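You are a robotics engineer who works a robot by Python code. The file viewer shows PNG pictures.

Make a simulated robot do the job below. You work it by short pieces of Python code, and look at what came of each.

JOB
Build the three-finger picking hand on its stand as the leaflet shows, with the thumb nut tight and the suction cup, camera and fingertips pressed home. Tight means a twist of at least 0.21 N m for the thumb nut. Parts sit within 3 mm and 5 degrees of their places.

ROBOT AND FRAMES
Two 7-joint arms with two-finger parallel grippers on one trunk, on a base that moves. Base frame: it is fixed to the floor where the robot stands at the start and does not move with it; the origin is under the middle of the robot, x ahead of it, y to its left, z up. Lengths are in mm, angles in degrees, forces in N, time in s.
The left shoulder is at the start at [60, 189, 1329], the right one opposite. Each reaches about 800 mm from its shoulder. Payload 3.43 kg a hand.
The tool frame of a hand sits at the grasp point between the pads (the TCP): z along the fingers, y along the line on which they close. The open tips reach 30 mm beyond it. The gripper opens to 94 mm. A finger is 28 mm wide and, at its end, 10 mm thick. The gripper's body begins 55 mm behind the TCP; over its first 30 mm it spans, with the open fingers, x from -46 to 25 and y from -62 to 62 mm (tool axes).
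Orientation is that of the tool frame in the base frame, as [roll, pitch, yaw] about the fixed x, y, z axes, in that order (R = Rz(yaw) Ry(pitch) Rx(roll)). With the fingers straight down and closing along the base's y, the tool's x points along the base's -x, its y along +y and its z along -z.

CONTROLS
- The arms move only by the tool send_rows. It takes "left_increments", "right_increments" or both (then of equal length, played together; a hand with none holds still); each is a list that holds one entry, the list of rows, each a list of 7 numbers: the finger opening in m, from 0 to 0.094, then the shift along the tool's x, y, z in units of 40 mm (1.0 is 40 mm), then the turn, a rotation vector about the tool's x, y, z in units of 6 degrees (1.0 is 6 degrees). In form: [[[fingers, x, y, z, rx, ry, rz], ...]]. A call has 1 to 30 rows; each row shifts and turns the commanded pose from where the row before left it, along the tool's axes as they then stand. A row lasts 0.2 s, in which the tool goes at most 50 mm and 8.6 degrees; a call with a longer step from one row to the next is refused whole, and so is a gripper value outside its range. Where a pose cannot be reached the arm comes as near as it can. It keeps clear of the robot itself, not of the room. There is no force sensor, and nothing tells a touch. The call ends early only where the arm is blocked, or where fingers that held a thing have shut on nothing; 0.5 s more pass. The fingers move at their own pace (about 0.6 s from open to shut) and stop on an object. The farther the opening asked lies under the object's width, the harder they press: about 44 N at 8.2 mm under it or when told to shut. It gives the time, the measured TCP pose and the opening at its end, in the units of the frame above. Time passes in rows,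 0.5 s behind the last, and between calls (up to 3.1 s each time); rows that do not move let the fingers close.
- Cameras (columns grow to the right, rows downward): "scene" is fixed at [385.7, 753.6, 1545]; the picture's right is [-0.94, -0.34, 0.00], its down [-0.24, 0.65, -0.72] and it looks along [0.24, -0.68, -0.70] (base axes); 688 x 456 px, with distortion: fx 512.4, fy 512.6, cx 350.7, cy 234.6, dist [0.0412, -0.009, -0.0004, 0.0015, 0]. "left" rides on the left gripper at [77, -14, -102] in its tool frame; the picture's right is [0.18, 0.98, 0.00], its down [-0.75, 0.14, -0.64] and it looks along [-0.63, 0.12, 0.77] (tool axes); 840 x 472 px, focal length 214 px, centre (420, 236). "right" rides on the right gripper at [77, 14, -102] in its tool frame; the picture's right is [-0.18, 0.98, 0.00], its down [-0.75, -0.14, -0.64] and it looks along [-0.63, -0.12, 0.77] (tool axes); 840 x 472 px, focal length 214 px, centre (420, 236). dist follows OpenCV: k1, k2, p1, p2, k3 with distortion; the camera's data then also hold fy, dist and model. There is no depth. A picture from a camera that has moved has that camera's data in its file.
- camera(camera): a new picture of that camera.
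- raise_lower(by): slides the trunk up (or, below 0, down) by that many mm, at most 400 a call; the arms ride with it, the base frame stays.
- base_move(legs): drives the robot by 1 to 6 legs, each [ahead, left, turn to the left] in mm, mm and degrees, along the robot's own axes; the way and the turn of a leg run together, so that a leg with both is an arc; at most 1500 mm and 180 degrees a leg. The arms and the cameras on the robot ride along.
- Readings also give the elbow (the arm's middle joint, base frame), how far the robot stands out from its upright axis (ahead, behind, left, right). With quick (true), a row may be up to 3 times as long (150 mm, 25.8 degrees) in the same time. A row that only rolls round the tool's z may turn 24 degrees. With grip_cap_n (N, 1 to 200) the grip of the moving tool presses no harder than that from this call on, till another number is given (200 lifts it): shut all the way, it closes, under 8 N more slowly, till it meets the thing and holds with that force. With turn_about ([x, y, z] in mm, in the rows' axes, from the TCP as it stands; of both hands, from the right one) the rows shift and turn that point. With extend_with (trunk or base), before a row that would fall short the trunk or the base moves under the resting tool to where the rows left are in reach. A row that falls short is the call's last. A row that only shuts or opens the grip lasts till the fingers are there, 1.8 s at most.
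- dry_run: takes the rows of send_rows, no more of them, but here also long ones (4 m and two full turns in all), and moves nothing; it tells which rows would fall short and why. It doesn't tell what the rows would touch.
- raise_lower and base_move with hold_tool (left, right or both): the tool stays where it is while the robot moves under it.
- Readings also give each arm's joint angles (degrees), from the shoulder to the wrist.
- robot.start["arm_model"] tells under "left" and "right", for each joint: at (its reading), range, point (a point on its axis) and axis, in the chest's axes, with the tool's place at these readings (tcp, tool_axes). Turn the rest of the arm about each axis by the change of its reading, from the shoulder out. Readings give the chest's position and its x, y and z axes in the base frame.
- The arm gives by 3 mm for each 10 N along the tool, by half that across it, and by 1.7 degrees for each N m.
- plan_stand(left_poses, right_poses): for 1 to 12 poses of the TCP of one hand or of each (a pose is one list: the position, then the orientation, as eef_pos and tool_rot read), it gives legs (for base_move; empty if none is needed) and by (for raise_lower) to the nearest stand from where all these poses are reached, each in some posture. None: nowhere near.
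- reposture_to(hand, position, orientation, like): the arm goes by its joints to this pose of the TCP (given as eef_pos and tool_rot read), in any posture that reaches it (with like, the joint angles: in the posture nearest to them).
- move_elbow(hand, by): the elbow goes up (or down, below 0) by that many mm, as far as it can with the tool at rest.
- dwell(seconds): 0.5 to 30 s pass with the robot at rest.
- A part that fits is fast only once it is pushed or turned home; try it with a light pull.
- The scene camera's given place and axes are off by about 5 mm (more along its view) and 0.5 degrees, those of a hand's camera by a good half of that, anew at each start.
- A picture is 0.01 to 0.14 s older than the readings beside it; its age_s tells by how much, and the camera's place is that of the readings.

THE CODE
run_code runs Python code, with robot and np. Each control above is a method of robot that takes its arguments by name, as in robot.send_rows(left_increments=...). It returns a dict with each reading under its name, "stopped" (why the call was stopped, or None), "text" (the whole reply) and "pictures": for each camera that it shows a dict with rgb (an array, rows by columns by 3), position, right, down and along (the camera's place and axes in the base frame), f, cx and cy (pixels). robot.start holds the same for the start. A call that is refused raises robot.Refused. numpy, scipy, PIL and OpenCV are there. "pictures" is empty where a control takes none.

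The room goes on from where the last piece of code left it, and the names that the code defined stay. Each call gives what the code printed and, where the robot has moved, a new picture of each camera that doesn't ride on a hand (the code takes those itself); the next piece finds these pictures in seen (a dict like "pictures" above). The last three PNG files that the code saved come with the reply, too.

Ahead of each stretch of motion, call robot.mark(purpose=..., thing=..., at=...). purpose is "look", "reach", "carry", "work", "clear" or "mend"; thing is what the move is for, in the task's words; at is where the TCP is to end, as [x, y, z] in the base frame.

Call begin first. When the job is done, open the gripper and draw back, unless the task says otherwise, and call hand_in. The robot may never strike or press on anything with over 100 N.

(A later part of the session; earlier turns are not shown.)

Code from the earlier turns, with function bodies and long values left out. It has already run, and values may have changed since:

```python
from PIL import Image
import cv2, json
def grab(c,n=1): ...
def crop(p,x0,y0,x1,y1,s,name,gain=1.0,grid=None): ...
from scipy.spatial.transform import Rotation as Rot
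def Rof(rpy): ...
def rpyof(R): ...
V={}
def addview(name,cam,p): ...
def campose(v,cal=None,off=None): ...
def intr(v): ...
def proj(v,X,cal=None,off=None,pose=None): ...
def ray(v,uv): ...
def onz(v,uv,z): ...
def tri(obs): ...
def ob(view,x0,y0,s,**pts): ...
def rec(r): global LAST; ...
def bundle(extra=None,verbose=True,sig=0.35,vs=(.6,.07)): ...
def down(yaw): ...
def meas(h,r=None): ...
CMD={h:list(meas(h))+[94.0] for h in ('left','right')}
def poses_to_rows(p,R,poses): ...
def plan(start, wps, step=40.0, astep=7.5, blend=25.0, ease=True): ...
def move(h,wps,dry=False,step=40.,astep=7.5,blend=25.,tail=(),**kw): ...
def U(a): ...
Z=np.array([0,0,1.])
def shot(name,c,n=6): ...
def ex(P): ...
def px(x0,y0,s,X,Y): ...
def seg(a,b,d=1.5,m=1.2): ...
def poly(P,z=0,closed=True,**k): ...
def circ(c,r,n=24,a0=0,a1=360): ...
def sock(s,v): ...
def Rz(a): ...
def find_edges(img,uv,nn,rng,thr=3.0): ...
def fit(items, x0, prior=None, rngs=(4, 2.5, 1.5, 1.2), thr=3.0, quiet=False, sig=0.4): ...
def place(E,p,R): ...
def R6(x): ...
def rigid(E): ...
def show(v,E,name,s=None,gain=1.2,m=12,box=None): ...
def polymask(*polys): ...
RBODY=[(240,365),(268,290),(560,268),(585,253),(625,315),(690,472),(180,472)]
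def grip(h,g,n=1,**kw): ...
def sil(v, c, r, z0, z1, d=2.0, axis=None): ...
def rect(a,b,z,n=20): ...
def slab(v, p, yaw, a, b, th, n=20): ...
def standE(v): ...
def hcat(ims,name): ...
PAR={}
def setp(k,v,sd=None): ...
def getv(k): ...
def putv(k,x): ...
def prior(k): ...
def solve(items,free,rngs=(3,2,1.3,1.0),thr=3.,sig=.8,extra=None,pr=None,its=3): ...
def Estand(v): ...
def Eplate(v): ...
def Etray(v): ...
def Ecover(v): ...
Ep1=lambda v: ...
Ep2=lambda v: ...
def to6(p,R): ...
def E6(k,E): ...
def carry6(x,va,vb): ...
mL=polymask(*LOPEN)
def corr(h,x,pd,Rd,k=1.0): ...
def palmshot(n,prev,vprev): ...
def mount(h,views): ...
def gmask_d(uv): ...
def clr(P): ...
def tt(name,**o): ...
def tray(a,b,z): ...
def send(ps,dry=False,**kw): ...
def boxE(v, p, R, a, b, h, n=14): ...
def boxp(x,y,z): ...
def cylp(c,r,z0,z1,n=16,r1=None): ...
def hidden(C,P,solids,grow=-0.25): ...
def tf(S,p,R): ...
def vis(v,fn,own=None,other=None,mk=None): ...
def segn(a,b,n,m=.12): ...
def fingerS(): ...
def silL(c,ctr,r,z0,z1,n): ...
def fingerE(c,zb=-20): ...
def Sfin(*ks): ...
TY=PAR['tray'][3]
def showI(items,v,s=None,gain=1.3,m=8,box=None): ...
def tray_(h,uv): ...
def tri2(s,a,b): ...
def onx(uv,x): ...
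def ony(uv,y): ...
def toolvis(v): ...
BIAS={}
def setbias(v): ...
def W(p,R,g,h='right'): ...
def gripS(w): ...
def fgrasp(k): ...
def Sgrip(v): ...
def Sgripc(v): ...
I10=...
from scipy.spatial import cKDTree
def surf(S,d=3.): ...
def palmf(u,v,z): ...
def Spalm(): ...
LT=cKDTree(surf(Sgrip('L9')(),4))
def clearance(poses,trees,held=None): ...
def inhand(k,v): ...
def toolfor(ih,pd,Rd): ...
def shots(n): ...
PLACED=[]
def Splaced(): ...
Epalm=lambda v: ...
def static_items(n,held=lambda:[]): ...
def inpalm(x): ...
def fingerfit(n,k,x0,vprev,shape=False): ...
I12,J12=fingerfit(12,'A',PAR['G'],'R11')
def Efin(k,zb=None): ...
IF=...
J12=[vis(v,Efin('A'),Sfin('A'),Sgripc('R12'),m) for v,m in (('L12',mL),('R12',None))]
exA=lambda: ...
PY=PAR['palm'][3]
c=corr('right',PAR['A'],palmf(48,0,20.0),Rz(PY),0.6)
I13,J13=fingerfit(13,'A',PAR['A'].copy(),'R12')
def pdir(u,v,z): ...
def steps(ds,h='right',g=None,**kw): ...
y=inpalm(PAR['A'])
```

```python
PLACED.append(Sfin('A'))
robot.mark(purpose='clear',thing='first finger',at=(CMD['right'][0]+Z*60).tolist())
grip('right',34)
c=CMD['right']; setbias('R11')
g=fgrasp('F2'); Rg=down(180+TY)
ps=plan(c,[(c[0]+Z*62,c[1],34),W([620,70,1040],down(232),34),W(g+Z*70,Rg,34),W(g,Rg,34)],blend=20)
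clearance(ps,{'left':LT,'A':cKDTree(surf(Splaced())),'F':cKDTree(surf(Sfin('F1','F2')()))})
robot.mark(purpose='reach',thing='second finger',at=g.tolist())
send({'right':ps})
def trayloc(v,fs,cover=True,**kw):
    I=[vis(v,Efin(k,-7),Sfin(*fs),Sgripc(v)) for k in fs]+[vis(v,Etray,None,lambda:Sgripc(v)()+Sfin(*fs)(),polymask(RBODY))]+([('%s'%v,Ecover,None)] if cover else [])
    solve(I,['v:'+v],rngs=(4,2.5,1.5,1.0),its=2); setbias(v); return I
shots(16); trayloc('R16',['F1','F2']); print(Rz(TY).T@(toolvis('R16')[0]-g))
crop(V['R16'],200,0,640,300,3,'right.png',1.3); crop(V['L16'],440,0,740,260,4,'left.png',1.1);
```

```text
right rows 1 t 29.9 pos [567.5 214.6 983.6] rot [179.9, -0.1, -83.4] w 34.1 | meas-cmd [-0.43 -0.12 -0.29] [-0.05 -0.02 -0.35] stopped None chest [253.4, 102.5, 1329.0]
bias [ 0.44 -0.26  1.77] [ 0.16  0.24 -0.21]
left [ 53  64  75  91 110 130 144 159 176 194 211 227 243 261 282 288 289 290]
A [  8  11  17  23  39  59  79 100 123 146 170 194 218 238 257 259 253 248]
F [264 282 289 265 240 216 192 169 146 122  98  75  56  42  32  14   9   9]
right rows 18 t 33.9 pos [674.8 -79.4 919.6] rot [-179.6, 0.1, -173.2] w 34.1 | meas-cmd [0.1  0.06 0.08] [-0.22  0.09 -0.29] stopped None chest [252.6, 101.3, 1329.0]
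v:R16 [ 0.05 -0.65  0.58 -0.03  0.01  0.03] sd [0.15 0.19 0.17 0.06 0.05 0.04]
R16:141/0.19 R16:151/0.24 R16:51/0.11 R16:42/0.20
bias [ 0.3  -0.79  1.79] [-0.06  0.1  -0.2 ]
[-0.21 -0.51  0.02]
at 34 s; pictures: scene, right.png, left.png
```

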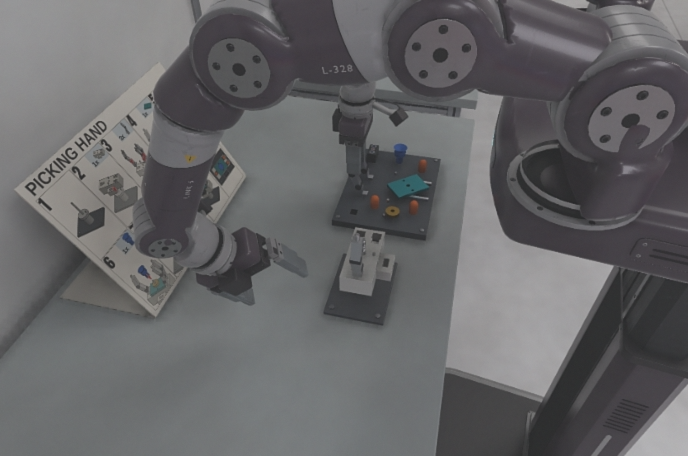

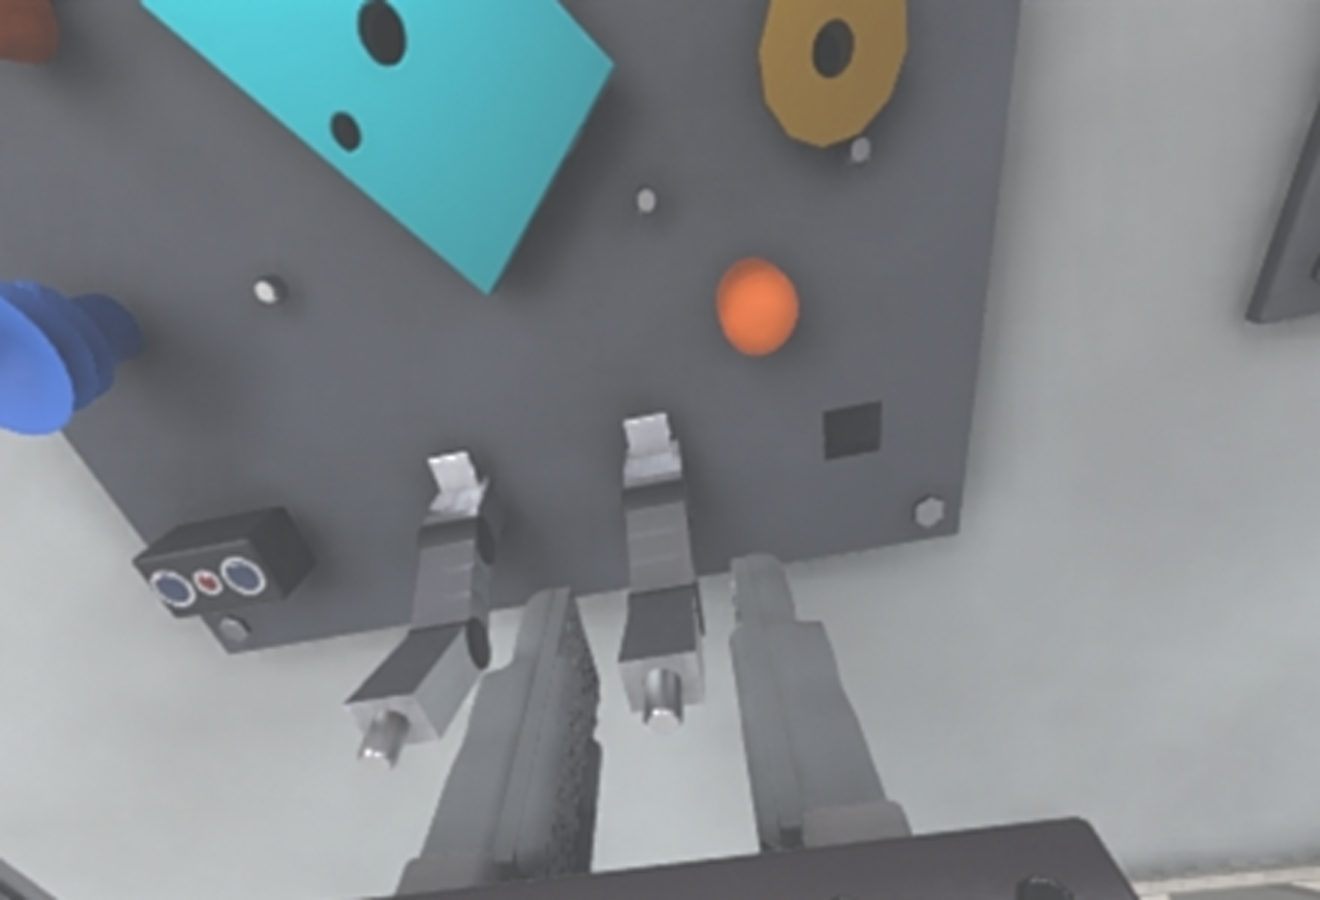

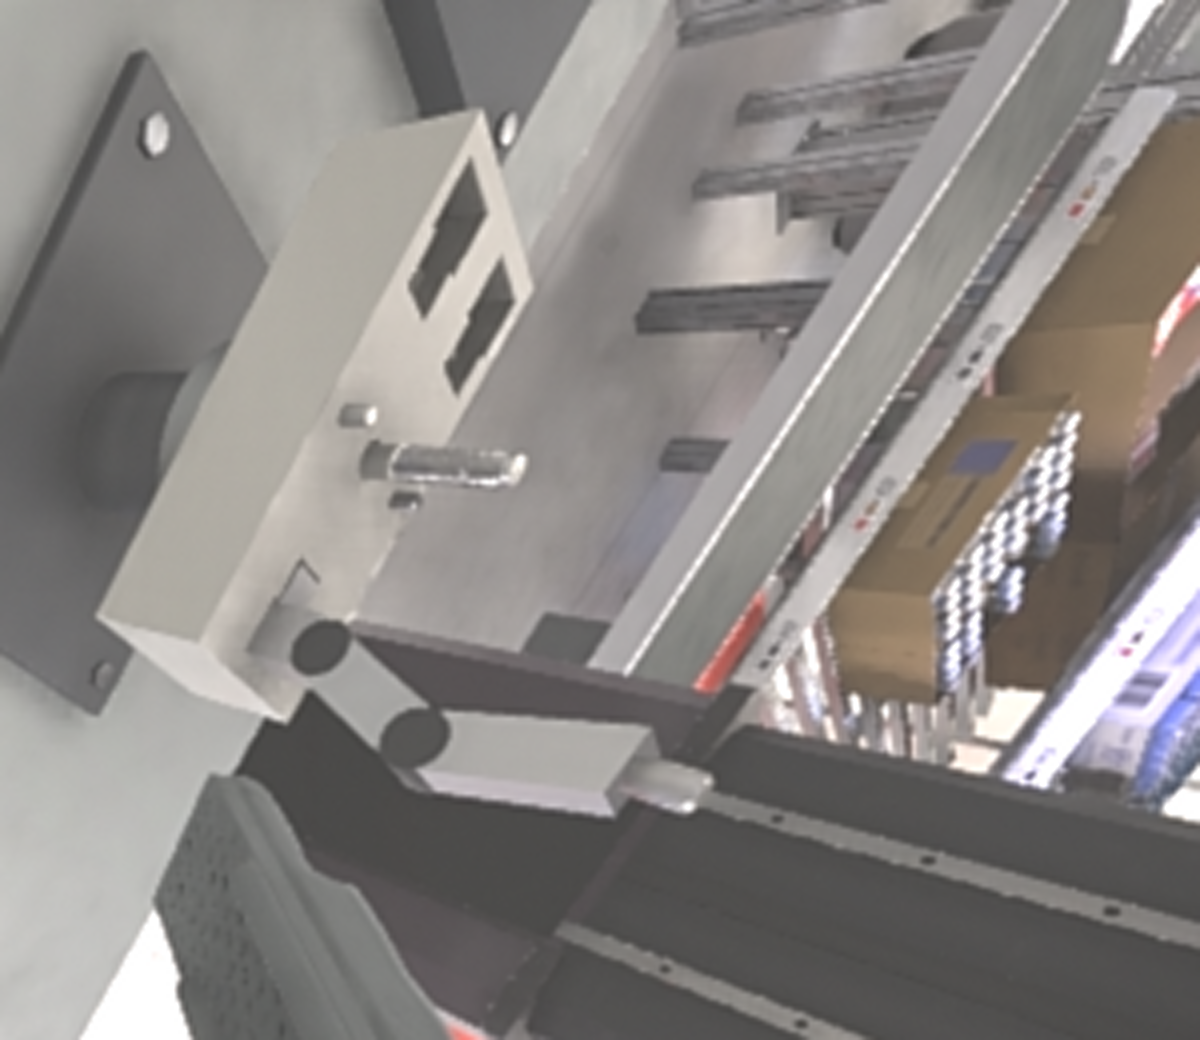

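```python
setp('fk',[.8,18,17,51.5],[1.5,2,1.5,2])
_fE=fingerE
def fingerE(c,zb=-20):
    t,z1,a2,z2,a3,z3,rk,hk,rp,z4,tw=PAR['fs']; k=PAR['fk']; E=[]
    for s in (1,-1):
        E+=[segn((-t,s*tw,0),(-7,s*tw,0),6),segn((a3-7,s*8,z3),(a3+7,s*8,z3),6),segn((a3+s*7,-8,z3),(a3+s*7,8,z3),6)]
        if zb<=-20: E+=[segn((-7,s*8,zb),(7,s*8,zb),6),segn((s*7,-8,zb),(s*7,8,zb),6)]
        for q in (7,-7):
            E+=[segn((q,s*8,zb),(q,s*8,z1-5),12,.05),segn((q,s*8,z1),(q+a2,s*8,z2),10,.25),segn((q+a2,s*8,z2),(q+a3,s*8,z3),11,.08)[2:]]
    s=np.sign(c[1])
    for a,z in (k[:2],k[2:]): E.append(circ((a,z,s*(8.3 if abs(c[1])>40 else 0)),rk if abs(c[1])>40 else 1,16)[:,[0,2,1,3,5,4]])
    E+=[segn((-t,-tw,0),(-t,tw,0),7),circ((a3,0,z4),rp,10),silL(c,(a3,0),rp,z3+2,z4-1,4)]
    return np.vstack(E)
IF=[vis(v,Efin(k,-7),Sfin('F1','F2','F3'),Sgripc('R10') if v=='R10' else None) for k in ('F1','F2','F3') for v in ('R9','L1','S0','R10')]
setp('A',[*palmf(48,0,0),0,0,PAR['palm'][3]],[.4,.4,.3,1.5,1.5,1])
IA=[vis('L16',Efin('A',0),Sfin('A')),vis('S16',Efin('A',0),Sfin('A')),vis('L16',Epalm,Spalm,Splaced),vis('L16',Eplate,None,Spalm)]
solve(IF+IA,['fs','fk','F1','F2','F3','A','v:L16'],rngs=(2,1.5,1.0,1.0),its=2)
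print(inpalm(PAR['A']))
grip('right',0)
shot('R17','right'); trayloc('R17',['F1'])
PY=PAR['palm'][3]
ih=inhand('F2','R17'); print(ih[0],rpyof(ih[1])); ih[0][1]=-0.35
pt,Rt=toolfor(ih,palmf(-48,15,23),Rz(PY+180))
c=CMD['right']
ps=plan(c,[(c[0]+Z*50,c[1],0),W(pt+np.array([12,-45,22]),down(108),0),W(pt+Z*12,Rt,0),W(pt,Rt,0)],blend=22)
clearance(ps,{'left':LT,'palm':cKDTree(surf(Spalm()+Splaced())),'F':cKDTree(surf(Sfin('F1')()))},(tf(fingerS(),*ih),16))
robot.mark(purpose='carry',thing='second finger',at=(pt-Z*23).tolist())
send({'right':ps})
shots(18)
I18,J18=fingerfit(18,'B',PAR['F2'].copy(),'R17')
hcat([showI(J18,'L18',6,1.1,20),showI(J18,'R18',6,1.3,20)],'a.png')
hcat([showI(IA,'L16',6,1.1,10)],'b.png')
```

```text
fs [ 18.46  11.98  16.21  51.39   9.24  89.31   7.26   8.3    3.73 101.06   6.08] sd [0.13 0.79 0.21 0.55 0.28 0.23 0.08 0.5  0.07 0.27 0.09]
fk [ 1.7  18.46 16.27 50.93] sd [0.16 0.23 0.21 0.25]
F1 [ 672.1  -140.37  826.4    -0.22    0.12    6.82] sd [0.15 0.21 0.29 0.16 0.19 0.34]
F2 [665.02 -81.04 826.18  -0.25   0.14   6.77] sd [0.15 0.13 0.26 0.13 0.19 0.34]
F3 [657.97 -21.44 826.08  -0.14   0.1    6.88] sd [0.15 0.1  0.24 0.1  0.19 0.35]
A [567.97 207.69 898.63   0.34  -0.06  96.99] sd [0.2  0.18 0.2  0.24 0.23 0.53]
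v:L16 [ 0.23  0.62 -0.53  0.01  0.06  0.06] sd [0.31 0.32 0.28 0.06 0.06 0.06]
R9:141/0.15 L1:136/0.19 S0:135/0.13 R10:145/0.15 R9:148/0.15 L1:147/0.18 S0:124/0.17 R10:152/0.17 R9:130/0.23 L1:152/0.18 S0:148/0.18 R10:125/0.23 L16:158/0.22 S16:133/0.29 L16:162/0.17 L16:87/0.06
[48.33  0.19  0.21 -0.11 -0.33 -0.52]
right rows 1 t 34.5 pos [674.7 -78.9 920. ] rot [-179.6, 0.1, -173.2] w 15.0 | meas-cmd [-0.    0.56  0.48] [-0.22  0.09 -0.29] stopped None chest [252.6, 101.4, 1328.9]
v:R17 [ 0.04 -0.52  0.63 -0.01  0.01  0.03] sd [0.18 0.21 0.18 0.06 0.05 0.04]
R17:156/0.16 R17:55/0.12 R17:42/0.18
bias [ 0.28 -0.32  2.09] [-0.08  0.13 -0.19]
[10.19  0.36 95.42] [-179.99   -0.25 -179.87]
left [289 287 282 273 266 258 249 239 226 214 204 195 183 166 145 139]
palm [169 174 168 153 137 120 104  89  74  61  50  42  29  19  10   1]
F [ 34  36  48  63  78  93 109 125 140 157 173 190 210 228 248 247]
right rows 16 t 38.2 pos [ 567.7   99.9 1016.2] rot [-179.9, 0.4, 98.0] w 15.0 | meas-cmd [ 0.43 -1.03  1.41] [-0.23  0.19  0.17] stopped None chest [252.3, 102.4, 1328.2]
L18:141/0.16 L18:87/0.06 R18:155/0.18 R18:50/0.22
pred [ -49.28   15.53   23.38   -0.04    0.07 -179.54]
B [565.2  108.75 921.34   0.72  -0.2  -81.87] sd [0.21 0.3  0.27 0.21 0.16 0.47]
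palm [574.1  159.15 897.93  97.49] sd [0.17 0.23 0.25 0.13]
L18:134/0.12 L18:87/0.06 R18:155/0.17 R18:49/0.08 L18:111/0.20 R18:77/0.22
in palm [ -48.81   15.39   23.41   -0.29   -0.69 -179.36] root [-48.57  15.29   3.41]
bias [-1.17 -2.08  2.53] [-0.14  0.03  0.26]
at 38 s; pictures: scene, a.png, b.png
```

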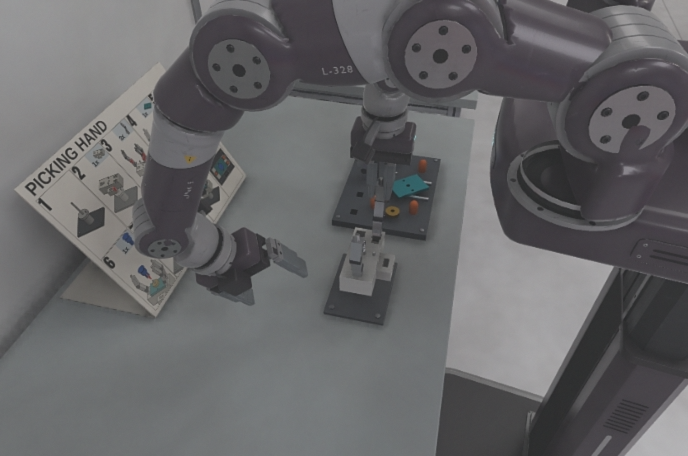

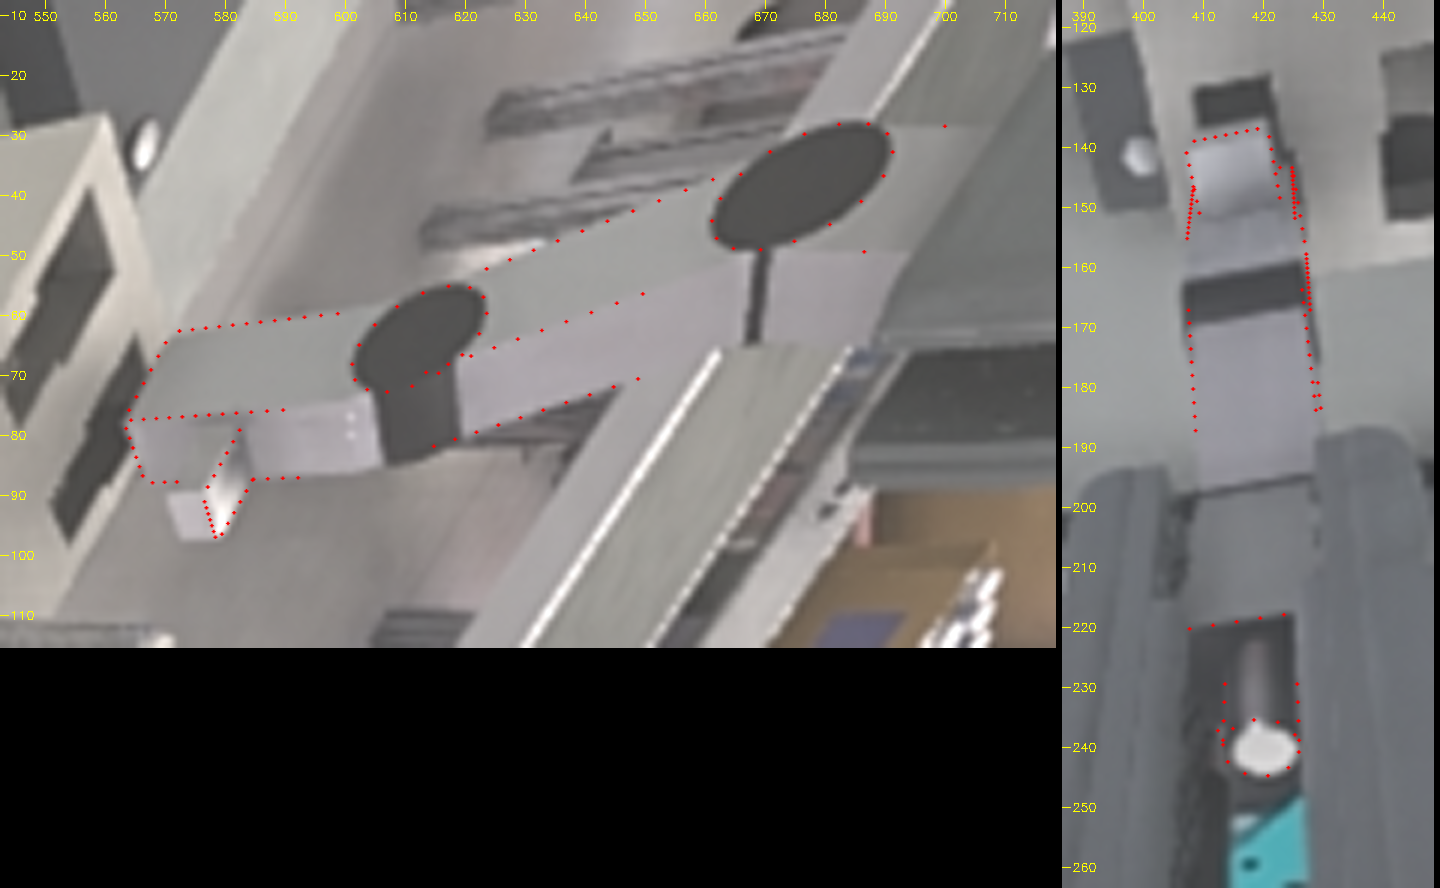

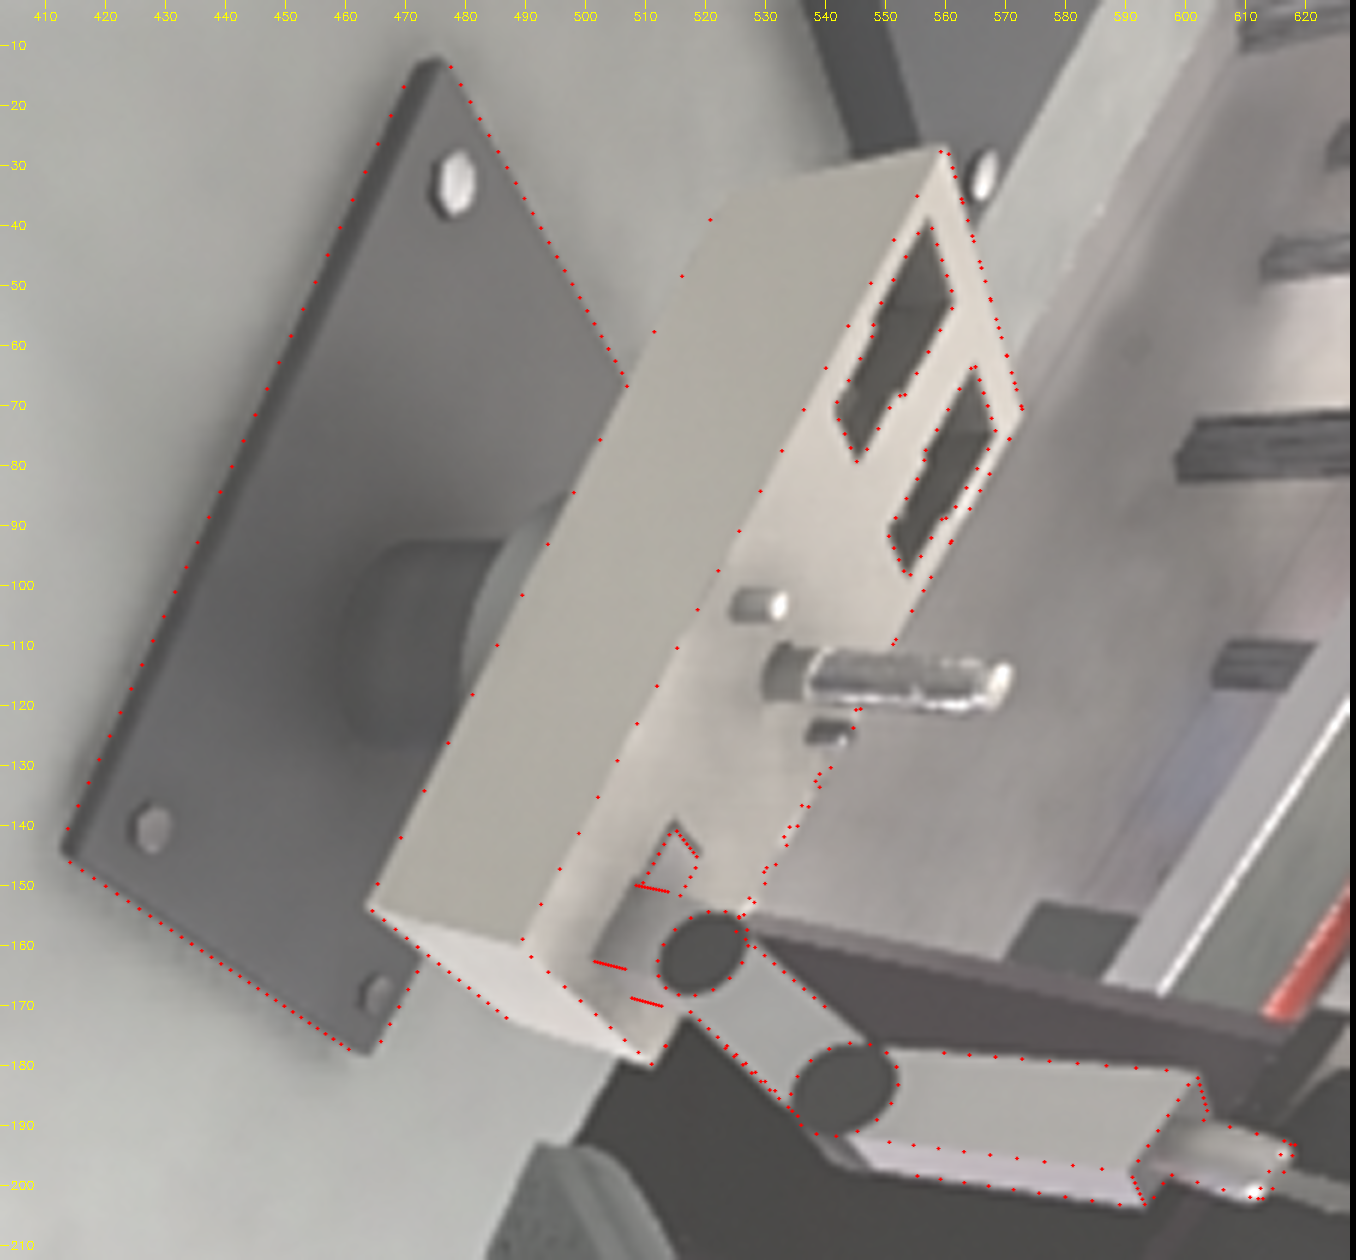

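```python
def insert_finger(k,n,u,v,yaw):
    y=inpalm(PAR[k]); PY=PAR['palm'][3]
    M=Rot.from_rotvec(.5*Rot.from_matrix(Rz(PY+yaw)@R6(PAR[k]).T).as_rotvec()).as_matrix()
    x=PAR[k].copy(); root=x[:3]-18*R6(x)[:,2]; tgt=palmf(u,v,0)
    c=CMD['right']; pz=lambda z:(tgt+Z*z+M@(c[0]-root),M@c[1],0)
    send({'right':[pz(2.5),pz(0.5),pz(-3.5)]})
    shots(n); fingerfit(n,k,PAR[k].copy(),f'R{n-1}')
    y=inpalm(PAR[k])
    if y[2]<16.3:
        d=y[2]+1.2
        steps([(0,0,-3),(0,0,-8),(0,0,-d+2),(0,0,-d)])
        shots(n+1); fingerfit(n+1,k,PAR[k].copy(),f'R{n}'); n+=1
    hcat([crop(V[f'L{n}'],520,10,700,130,6,None,1.2),crop(V[f'R{n}'],370,100,470,220,6,None,1.2)],'a.png')
insert_finger('B',19,-48,15,180)
```

```text
right rows 3 t 39.0 pos [ 567.2  102.1 1012. ] rot [-179.8, 0.3, 97.7] w 15.0 | meas-cmd [-0.44 -0.15  6.08] [0.21 0.2  0.19] stopped None chest [251.8, 101.1, 1328.9]
L19:132/0.23 L19:86/0.07 R19:151/0.12 R19:49/0.13
pred [ -46.88   15.29   18.05   -0.1    -0.66 -179.86]
B [565.31 110.48 916.13   0.81  -0.13 -82.25] sd [0.21 0.31 0.28 0.23 0.16 0.48]
palm [574.23 159.06 898.16  97.55] sd [0.16 0.23 0.26 0.14]
L19:125/0.19 L19:86/0.07 R19:149/0.13 R19:50/0.09 L19:109/0.20 R19:80/0.24
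in palm [ -46.99   15.22   17.97   -0.23   -0.79 -179.8 ] root [-46.72  15.14  -2.02]
bias [-1.26 -1.49  6.31] [0.17 0.16 0.09]
at 39 s; pictures: scene, a.png
```

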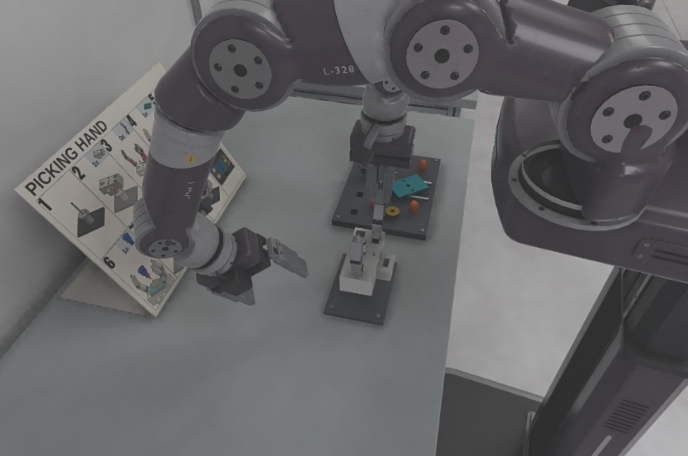

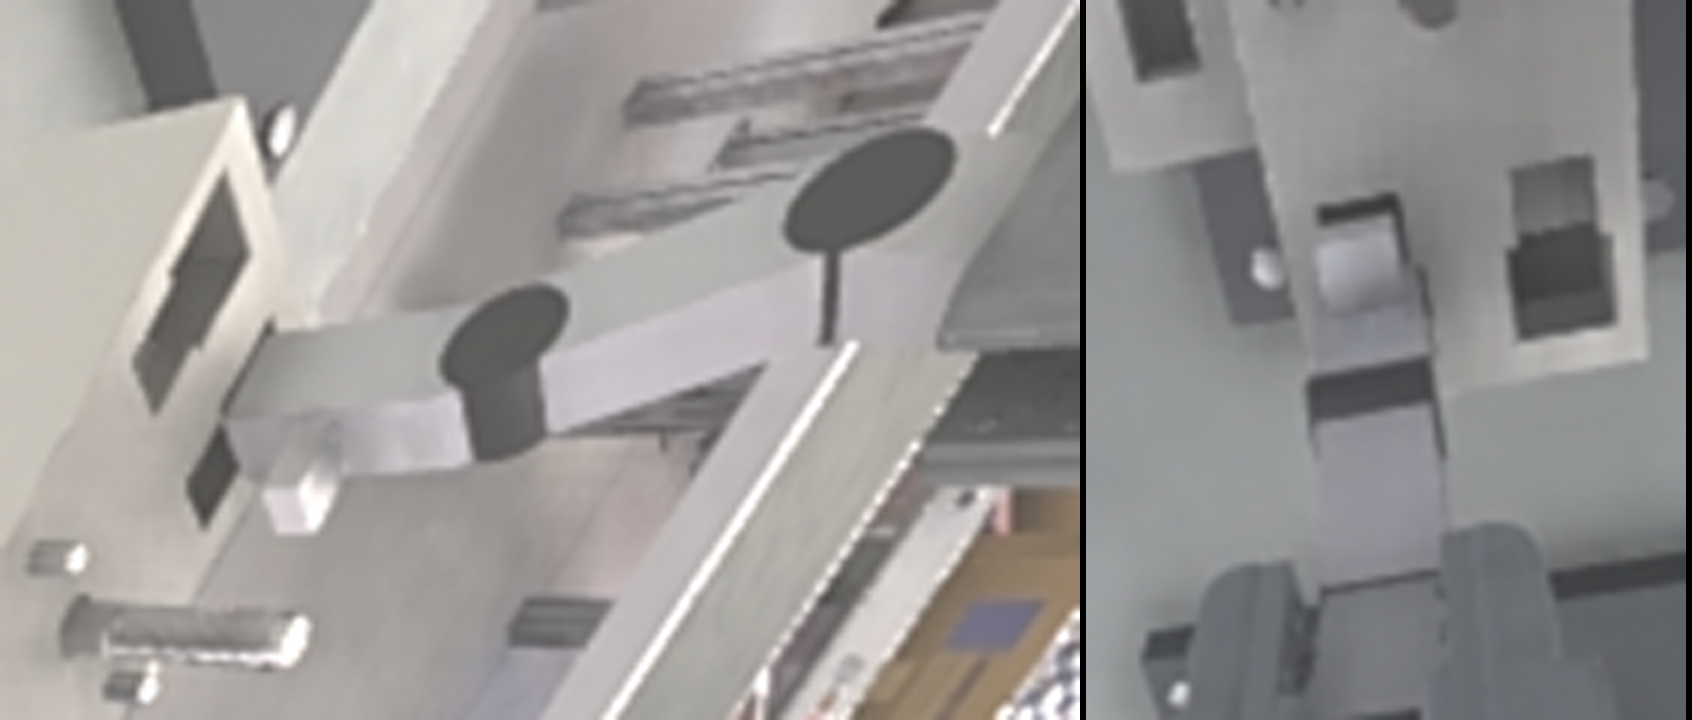

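```python
steps([(-.3,0,3.3),(-1.4,-.1,3.3),(-1.4,-.1,1.5)])
shots(20); fingerfit(20,'B',PAR['B'].copy(),'R19');
```

```text
right rows 3 t 40.0 pos [ 567.5  100.3 1007.3] rot [-179.9, 0.5, 97.6] w 15.0 | meas-cmd [-0.43 -0.57 -0.12] [0.03 0.08 0.09] stopped None chest [252.8, 102.1, 1328.6]
L20:126/0.16 L20:87/0.07 R20:148/0.15 R20:49/0.15
pred [ -48.47   14.36   14.85   -0.32   -0.66 -179.76]
B [566.36 109.16 913.14   0.61  -0.24 -82.13] sd [0.21 0.32 0.28 0.24 0.16 0.48]
palm [574.26 159.16 898.1   97.56] sd [0.17 0.23 0.26 0.13]
L20:118/0.13 L20:87/0.05 R20:148/0.18 R20:49/0.16 L20:102/0.18 R20:76/0.26
in palm [ -48.53   14.41   15.04   -0.32   -0.57 -179.69] root [-48.33  14.3   -4.96]
bias [-0.6  -1.18  1.83] [0.06 0.07 0.12]
at 40 s; pictures: scene
```

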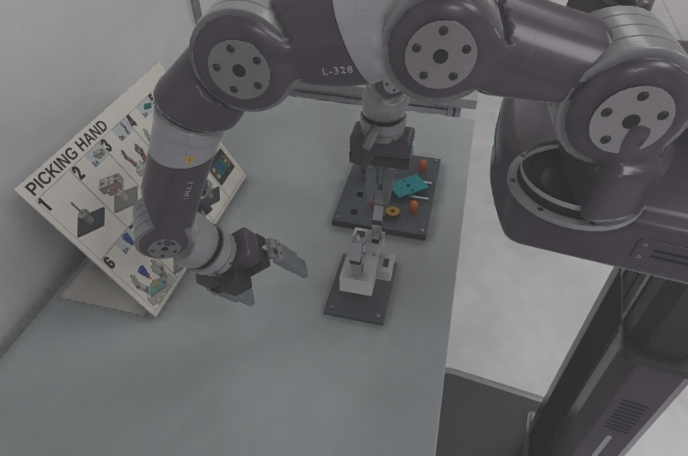

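```python
steps([(.3,.4,-3),(.3,.4,-8),(.3,.4,-13.5),(.3,.4,-16.2)])
shots(21); fingerfit(21,'B',PAR['B'].copy(),'R20')
hcat([crop(V['L21'],520,10,700,130,6,None,1.2),crop(V['R21'],370,100,470,220,6,None,1.2)],'a.png')
```

```text
right rows 4 t 41.1 pos [566.9 101.  993.8] rot [-179.9, 0.4, 97.6] w 15.0 | meas-cmd [-0.59 -0.12  2.58] [0.13 0.09 0.09] stopped None chest [252.3, 102.3, 1328.8]
L21:124/0.19 L21:87/0.09 R21:149/0.15 R21:46/0.15
pred [ -48.58   14.9     0.3    -0.23   -0.66 -179.77]
B [565.75 108.88 898.61   0.29  -0.08 -81.93] sd [0.21 0.3  0.29 0.24 0.17 0.5 ]
palm [574.22 159.44 898.19  97.51] sd [0.16 0.23 0.26 0.13]
L21:114/0.14 L21:87/0.08 R21:143/0.15 R21:46/0.11 L21:91/0.19 R21:76/0.24
in palm [ -49.02   15.01    0.43   -0.12   -0.28 -179.44] root [-48.92  14.97 -19.57]
bias [-0.55 -1.41  3.36] [0.14 0.17 0.02]
at 41 s; pictures: scene, a.png
```

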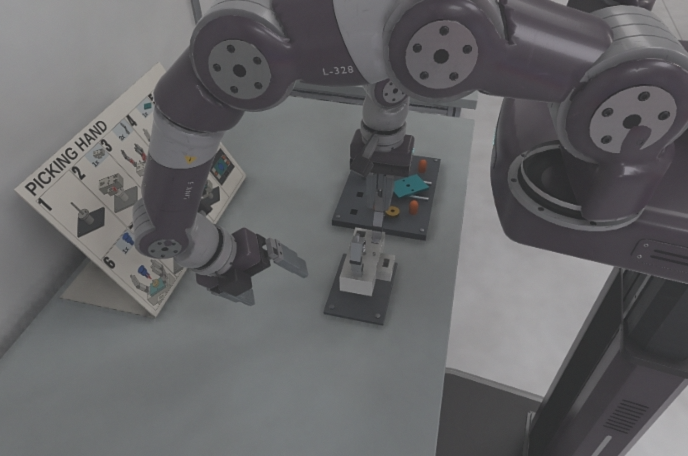

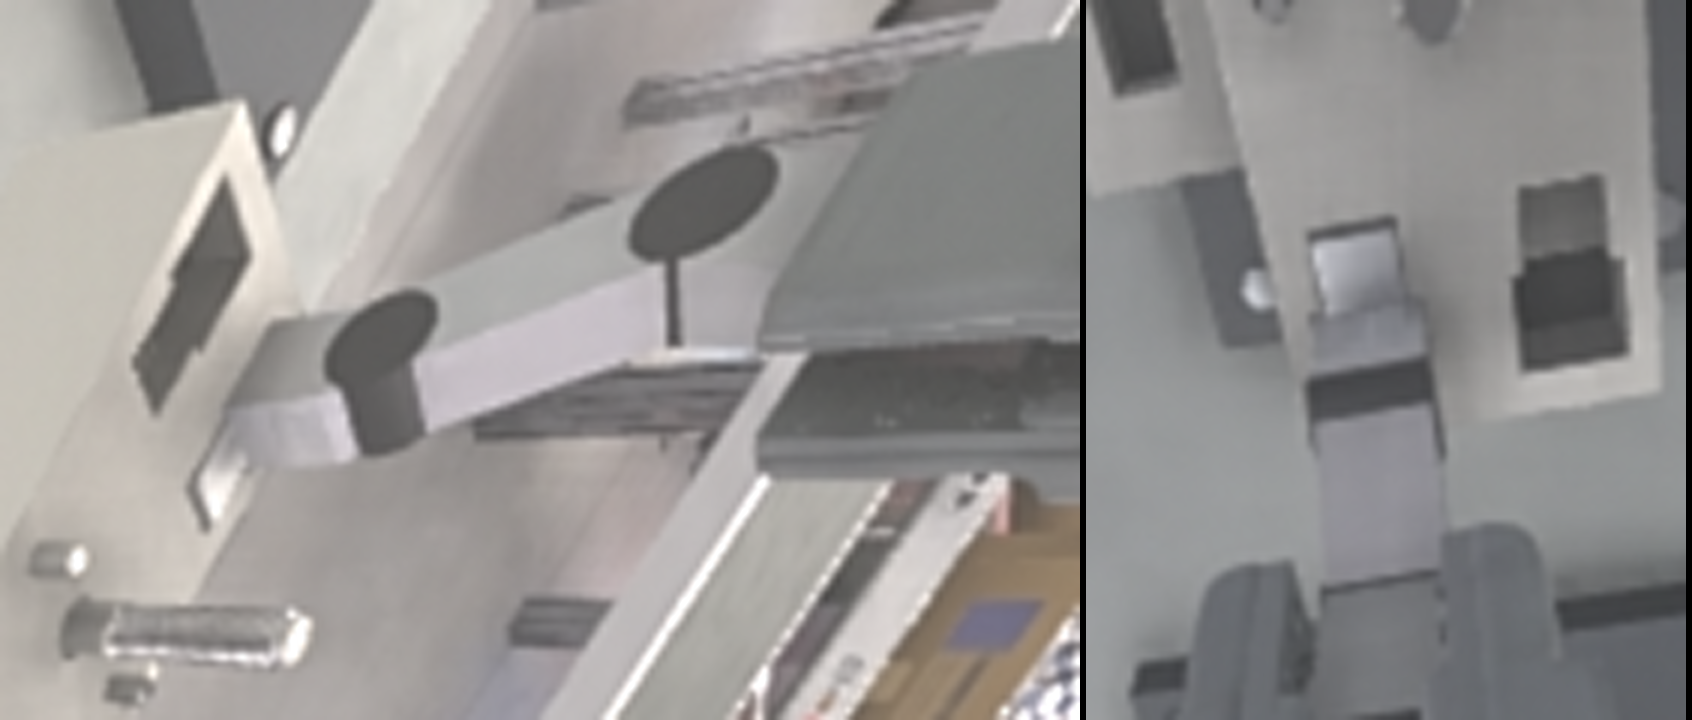

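```python
PLACED.append(Sfin('B')); BIAS_PAIR=(np.array([-.7,-1.3,1.9]),BIAS['right'][1])
robot.mark(purpose='clear',thing='second finger',at=(CMD['right'][0]+Z*55).tolist())
grip('right',34)
c=CMD['right']; setbias('R17')
g=fgrasp('F1')+Z*2; Rg=down(180+TY)
ps=plan(c,[(c[0]+Z*52,c[1],34),W(g+Z*75,Rg,34),W(g,Rg,34)],blend=20)
clearance(ps,{'A':cKDTree(surf(Splaced())),'F':cKDTree(surf(Sfin('F1')()))})
robot.mark(purpose='reach',thing='third finger',at=g.tolist())
send({'right':ps})
shots(22); trayloc('R22',['F1']); print(Rz(TY).T@(toolvis('R22')[0]-g))
crop(V['R22'],200,0,640,300,3,'right.png',1.3); crop(V['L22'],440,0,840,260,4,'left.png',1.1);
```

```text
right rows 1 t 41.8 pos [566.3  99.4 992. ] rot [-179.8, 0.4, 97.6] w 33.9 | meas-cmd [-1.19 -1.72  0.78] [0.11 0.19 0.09] stopped None chest [252.6, 102.4, 1328.6]
bias [ 0.28 -0.32  2.09] [-0.08  0.13 -0.19]
A [  8  12  14  25  41  59  76  94 113 128 146 169 189 208 207 201 199]
F [243 249 240 221 199 175 151 128 105  83  64  50  44  36  15   9   9]
right rows 17 t 45.7 pos [ 681.3 -141.   922.6] rot [180.0, -0.1, -172.9] w 33.9 | meas-cmd [-0.44 -2.14  1.29] [-0.09  0.23  0.03] stopped None chest [253.7, 102.0, 1328.6]
v:R22 [ 0.45 -0.51 -0.33  0.02  0.06 -0.03] sd [0.17 0.21 0.2  0.07 0.06 0.04]
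R22:128/0.20 R22:59/0.12 R22:28/0.31
bias [ 0.71 -1.07  1.8 ] [0.07 0.17 0.07]
[ 0.34 -0.8  -0.29]
at 46 s; pictures: scene, right.png, left.png
```

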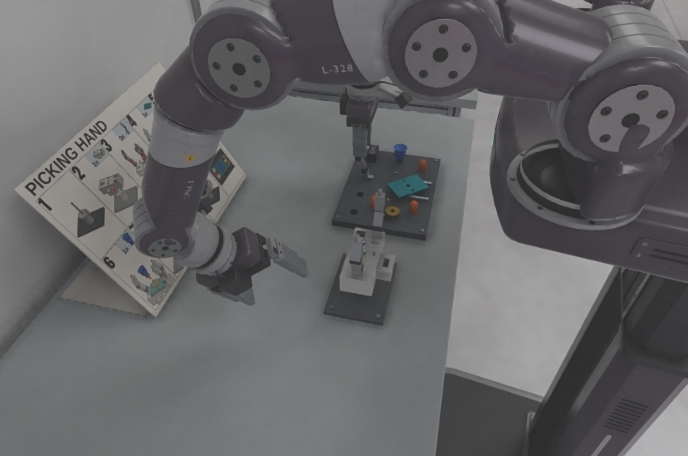

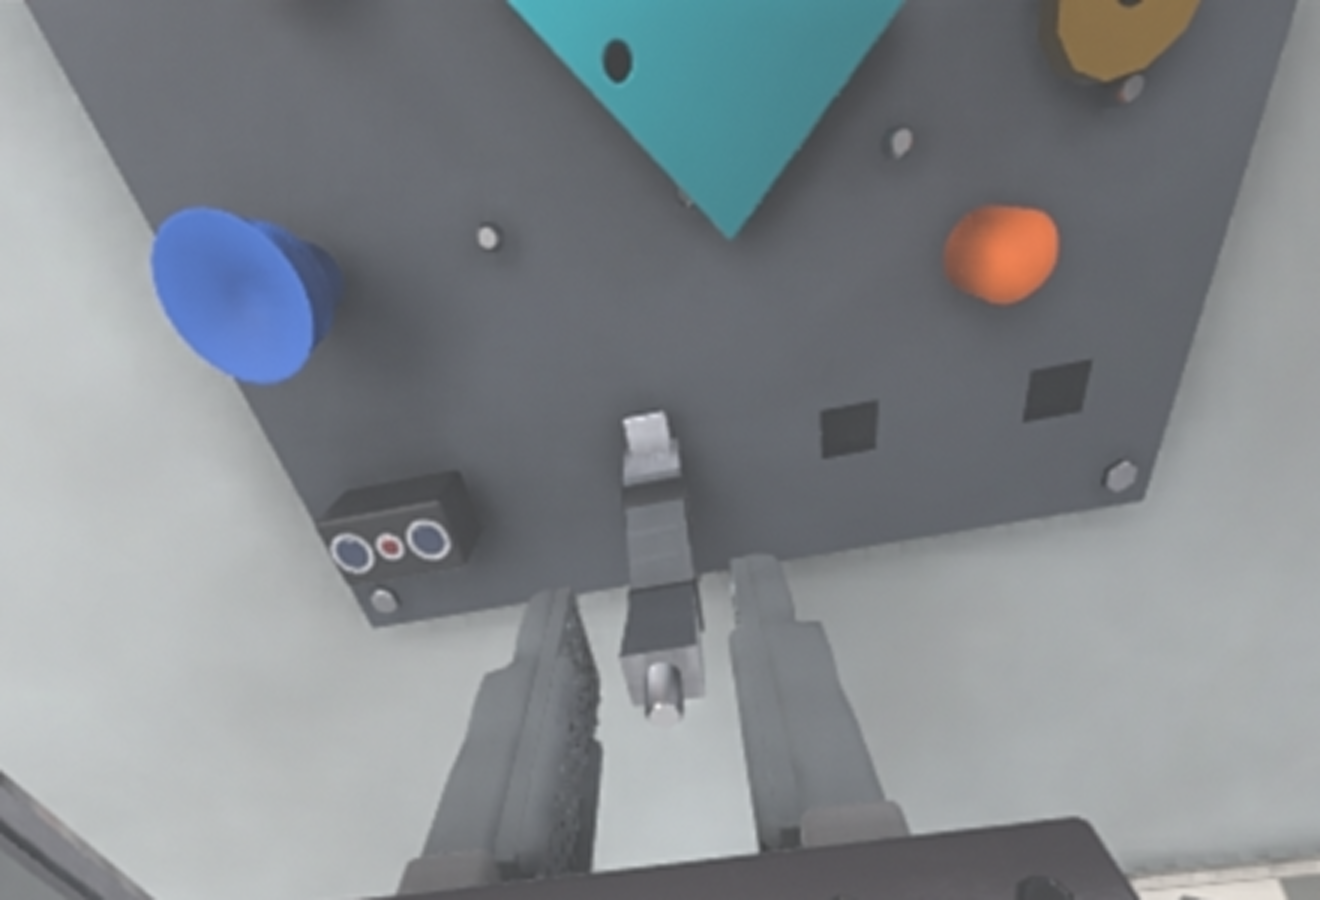

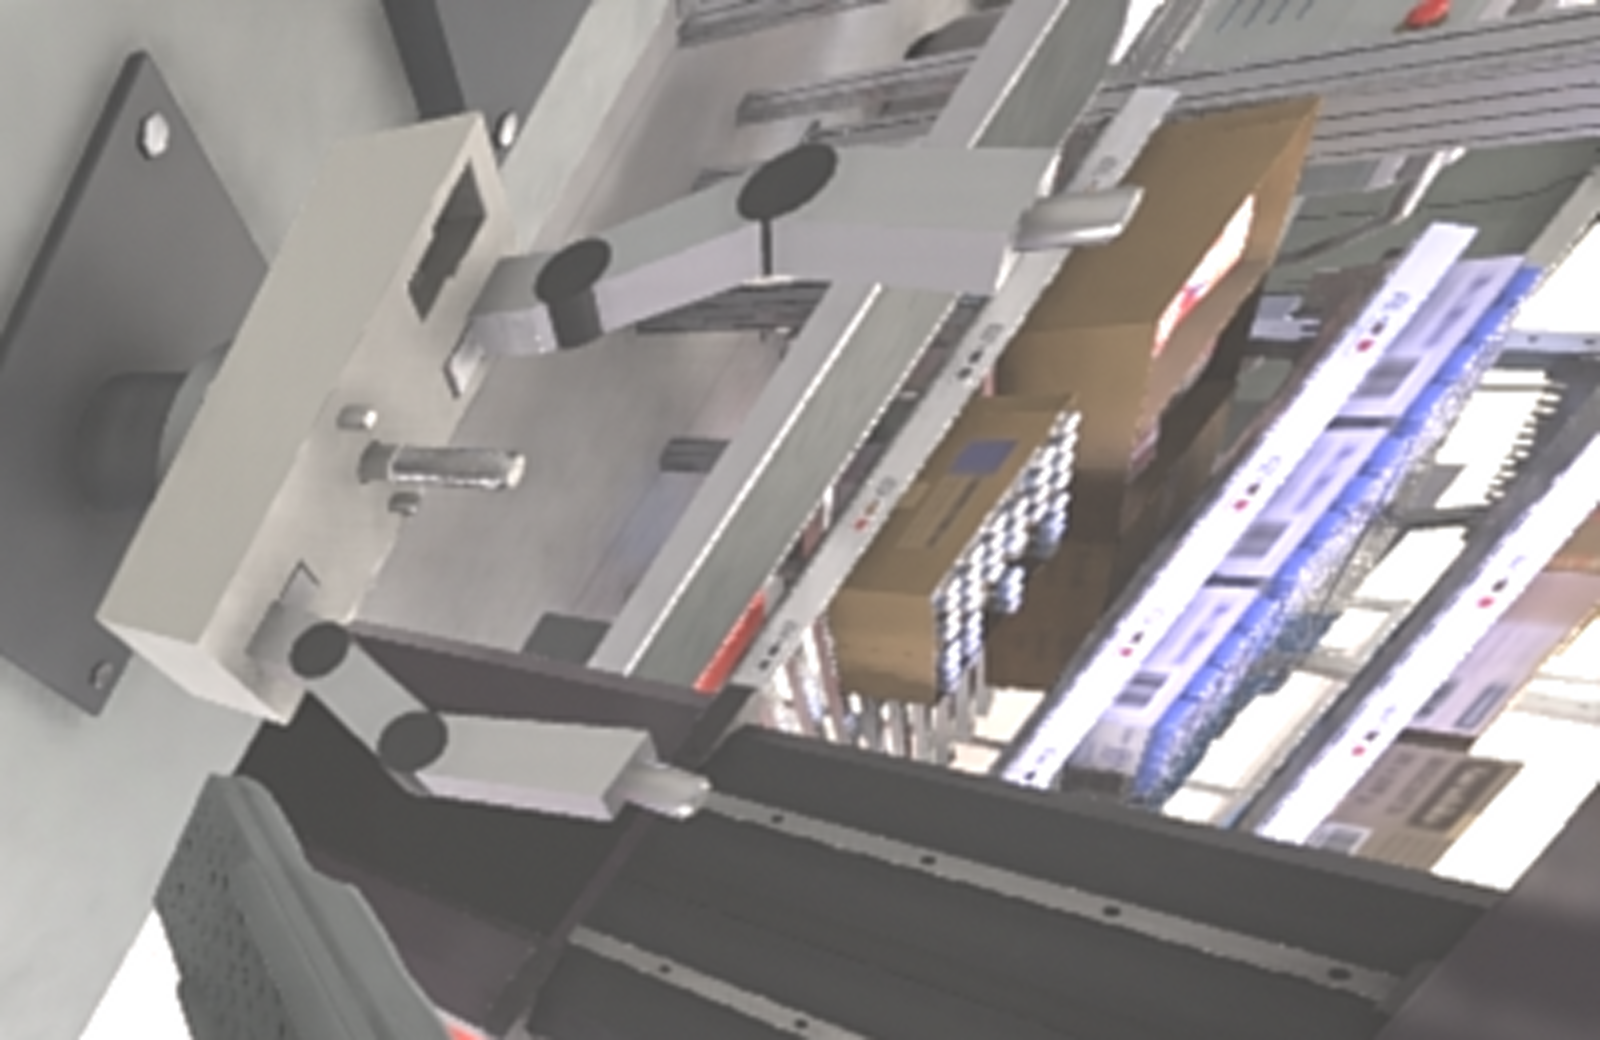

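```python
grip('right',0)
shot('R23','right'); trayloc('R23',[])
PY=PAR['palm'][3]
ih=inhand('F1','R22'); print(ih[0],rpyof(ih[1])); ih[0][1]=inhand('B','R21')[0][1]; print(ih[0])
BIAS['right']=BIAS_PAIR
pt,Rt=toolfor(ih,palmf(-48.2,-15,21.5),Rz(PY+180))
c=CMD['right']
ps=plan(c,[(c[0]+Z*50,c[1],0),W(pt+np.array([25,-40,28]),down(108),0),W(pt+Z*20,Rt,0),W(pt+Z*4,Rt,0)],blend=22)+[W(pt,Rt,0)]
clearance(ps,{'left':LT,'palm':cKDTree(surf(Spalm())),'F':cKDTree(surf(Splaced()))},(tf(fingerS(),*ih),16))
robot.mark(purpose='carry',thing='third finger',at=(pt-Z*21.5).tolist())
send({'right':ps})
shots(24)
p_,R_=toolvis('R22'); x0=to6(p_+R_@ih[0],R_@ih[1])
I24,J24=fingerfit(24,'C',x0,'R22')
hcat([showI(J24,'L24',6,1.1,20),showI(J24,'R24',6,1.3,40)],'a.png')
```

```text
right rows 1 t 46.4 pos [ 681.4 -141.3  922.7] rot [180.0, -0.2, -172.9] w 15.1 | meas-cmd [-0.34 -2.44  1.39] [-0.1   0.32  0.03] stopped None chest [253.7, 102.0, 1328.5]
v:R23 [ 0.13 -0.53 -0.28  0.04  0.06  0.02] sd [0.26 0.24 0.2  0.07 0.06 0.06]
R23:60/0.12 R23:28/0.18
bias [ 0.82 -1.66  1.87] [0.1  0.22 0.06]
[10.3   0.59 96.72] [ 179.64   -0.12 -179.68]
[10.3   0.31 96.72]
left [346 345 335 319 303 285 267 249 233 215 197 180 165 149 132 125 123]
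palm [223 232 222 201 179 157 135 114  94  76  60  48  34  23  14   4   0]
F [201 205 194 174 150 130 116 109  97  78  59  42  29  21   9   4   4]
right rows 17 t 50.2 pos [ 595.6  105.5 1016.5] rot [179.7, 0.2, 97.8] w 15.1 | meas-cmd [-0.96  0.71  1.98] [ 0.06  0.22 -0.02] stopped None chest [252.2, 101.3, 1329.5]
L24:103/0.17 L24:87/0.07 R24:123/0.17 R24:51/0.10
pred [-47.91 -14.4   21.18   0.03   0.14 179.89]
C [595.08 114.36 919.22   0.59  -0.42 -82.38] sd [0.21 0.3  0.29 0.23 0.2  0.45]
palm [574.12 159.44 898.19  97.63] sd [0.19 0.24 0.29 0.15]
L24:94/0.13 L24:87/0.08 R24:116/0.15 R24:49/0.10 L24:103/0.21 R24:81/0.23
in palm [-47.46 -14.79  21.03  -0.49  -0.53 179.99] root [-47.28 -14.96   1.03]
bias [-1.42 -0.89  1.63] [-0.01  0.18 -0.08]
at 50 s; pictures: scene
```

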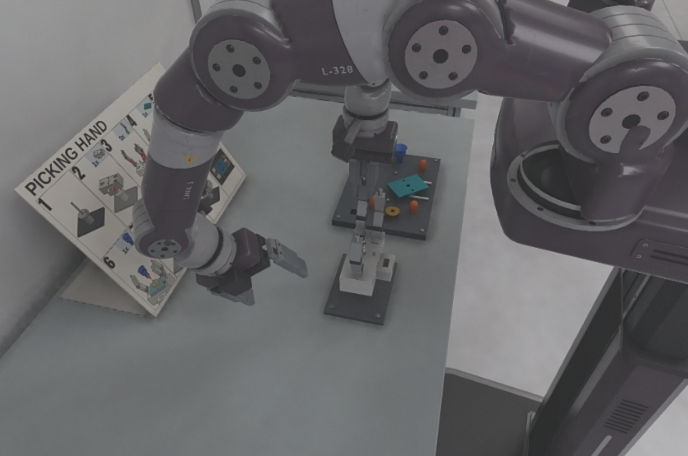

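```python
def hcat(ims,name):
    H=max(i.shape[0] for i in ims); a=np.hstack([np.pad(i,((0,H-i.shape[0]),(0,6),(0,0))) for i in ims])
    if max(a.shape)>1950:
        f=1950/max(a.shape); a=cv2.resize(a,None,fx=f,fy=f,interpolation=cv2.INTER_AREA); print('scaled',f)
    Image.fromarray(a).save(name)
insert_finger('C',25,-48.45,-15,180)
```

```text
right rows 3 t 51.1 pos [ 596.3  104.8 1009.4] rot [179.8, 0.6, 97.8] w 15.1 | meas-cmd [-0.88  0.56  1.37] [-0.06  0.06 -0.03] stopped None chest [252.1, 101.5, 1329.5]
L25:102/0.20 L25:87/0.06 R25:114/0.20 R25:38/0.17
pred [ -48.41  -15.5    14.96   -0.38   -0.07 -179.94]
C [596.35 113.58 913.22   0.33  -0.75 -82.24] sd [0.21 0.31 0.29 0.24 0.16 0.46]
palm [574.45 159.47 898.47  97.84] sd [0.21 0.25 0.3  0.16]
L25:98/0.19 L25:86/0.08 R25:110/0.18 R25:40/0.13 L25:98/0.20 R25:79/0.24
in palm [-48.45 -15.44  14.75  -0.79  -0.22 179.92] root [-48.37 -15.71  -5.25]
bias [-0.82 -0.53  2.09] [-0.19  0.04  0.  ]
right rows 4 t 52.2 pos [596.7 104.4 994.9] rot [179.7, 0.5, 97.8] w 15.1 | meas-cmd [-0.48  0.16  2.82] [ 0.06 -0.03 -0.03] stopped None chest [251.9, 101.7, 1329.6]
L26:87/0.22 L26:86/0.06 R26:108/0.15 R26:32/0.20
pred [-48.04 -15.44   0.32  -0.91  -0.56 179.91]
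C [596.27 114.02 898.75   0.82  -0.82 -82.33] sd [0.22 0.35 0.31 0.27 0.17 0.5 ]
palm [574.47 159.29 898.45  97.73] sd [0.22 0.24 0.3  0.15]
L26:87/0.24 L26:87/0.09 R26:111/0.14 R26:31/0.11 L26:69/0.23 R26:79/0.29
in palm [-47.8  -15.52   0.3   -0.92  -0.71 179.94] root [-47.55 -15.84 -19.7 ]
bias [-0.99 -0.81  3.62] [ 0.15 -0.04 -0.03]
at 52 s; pictures: scene, a.png
```

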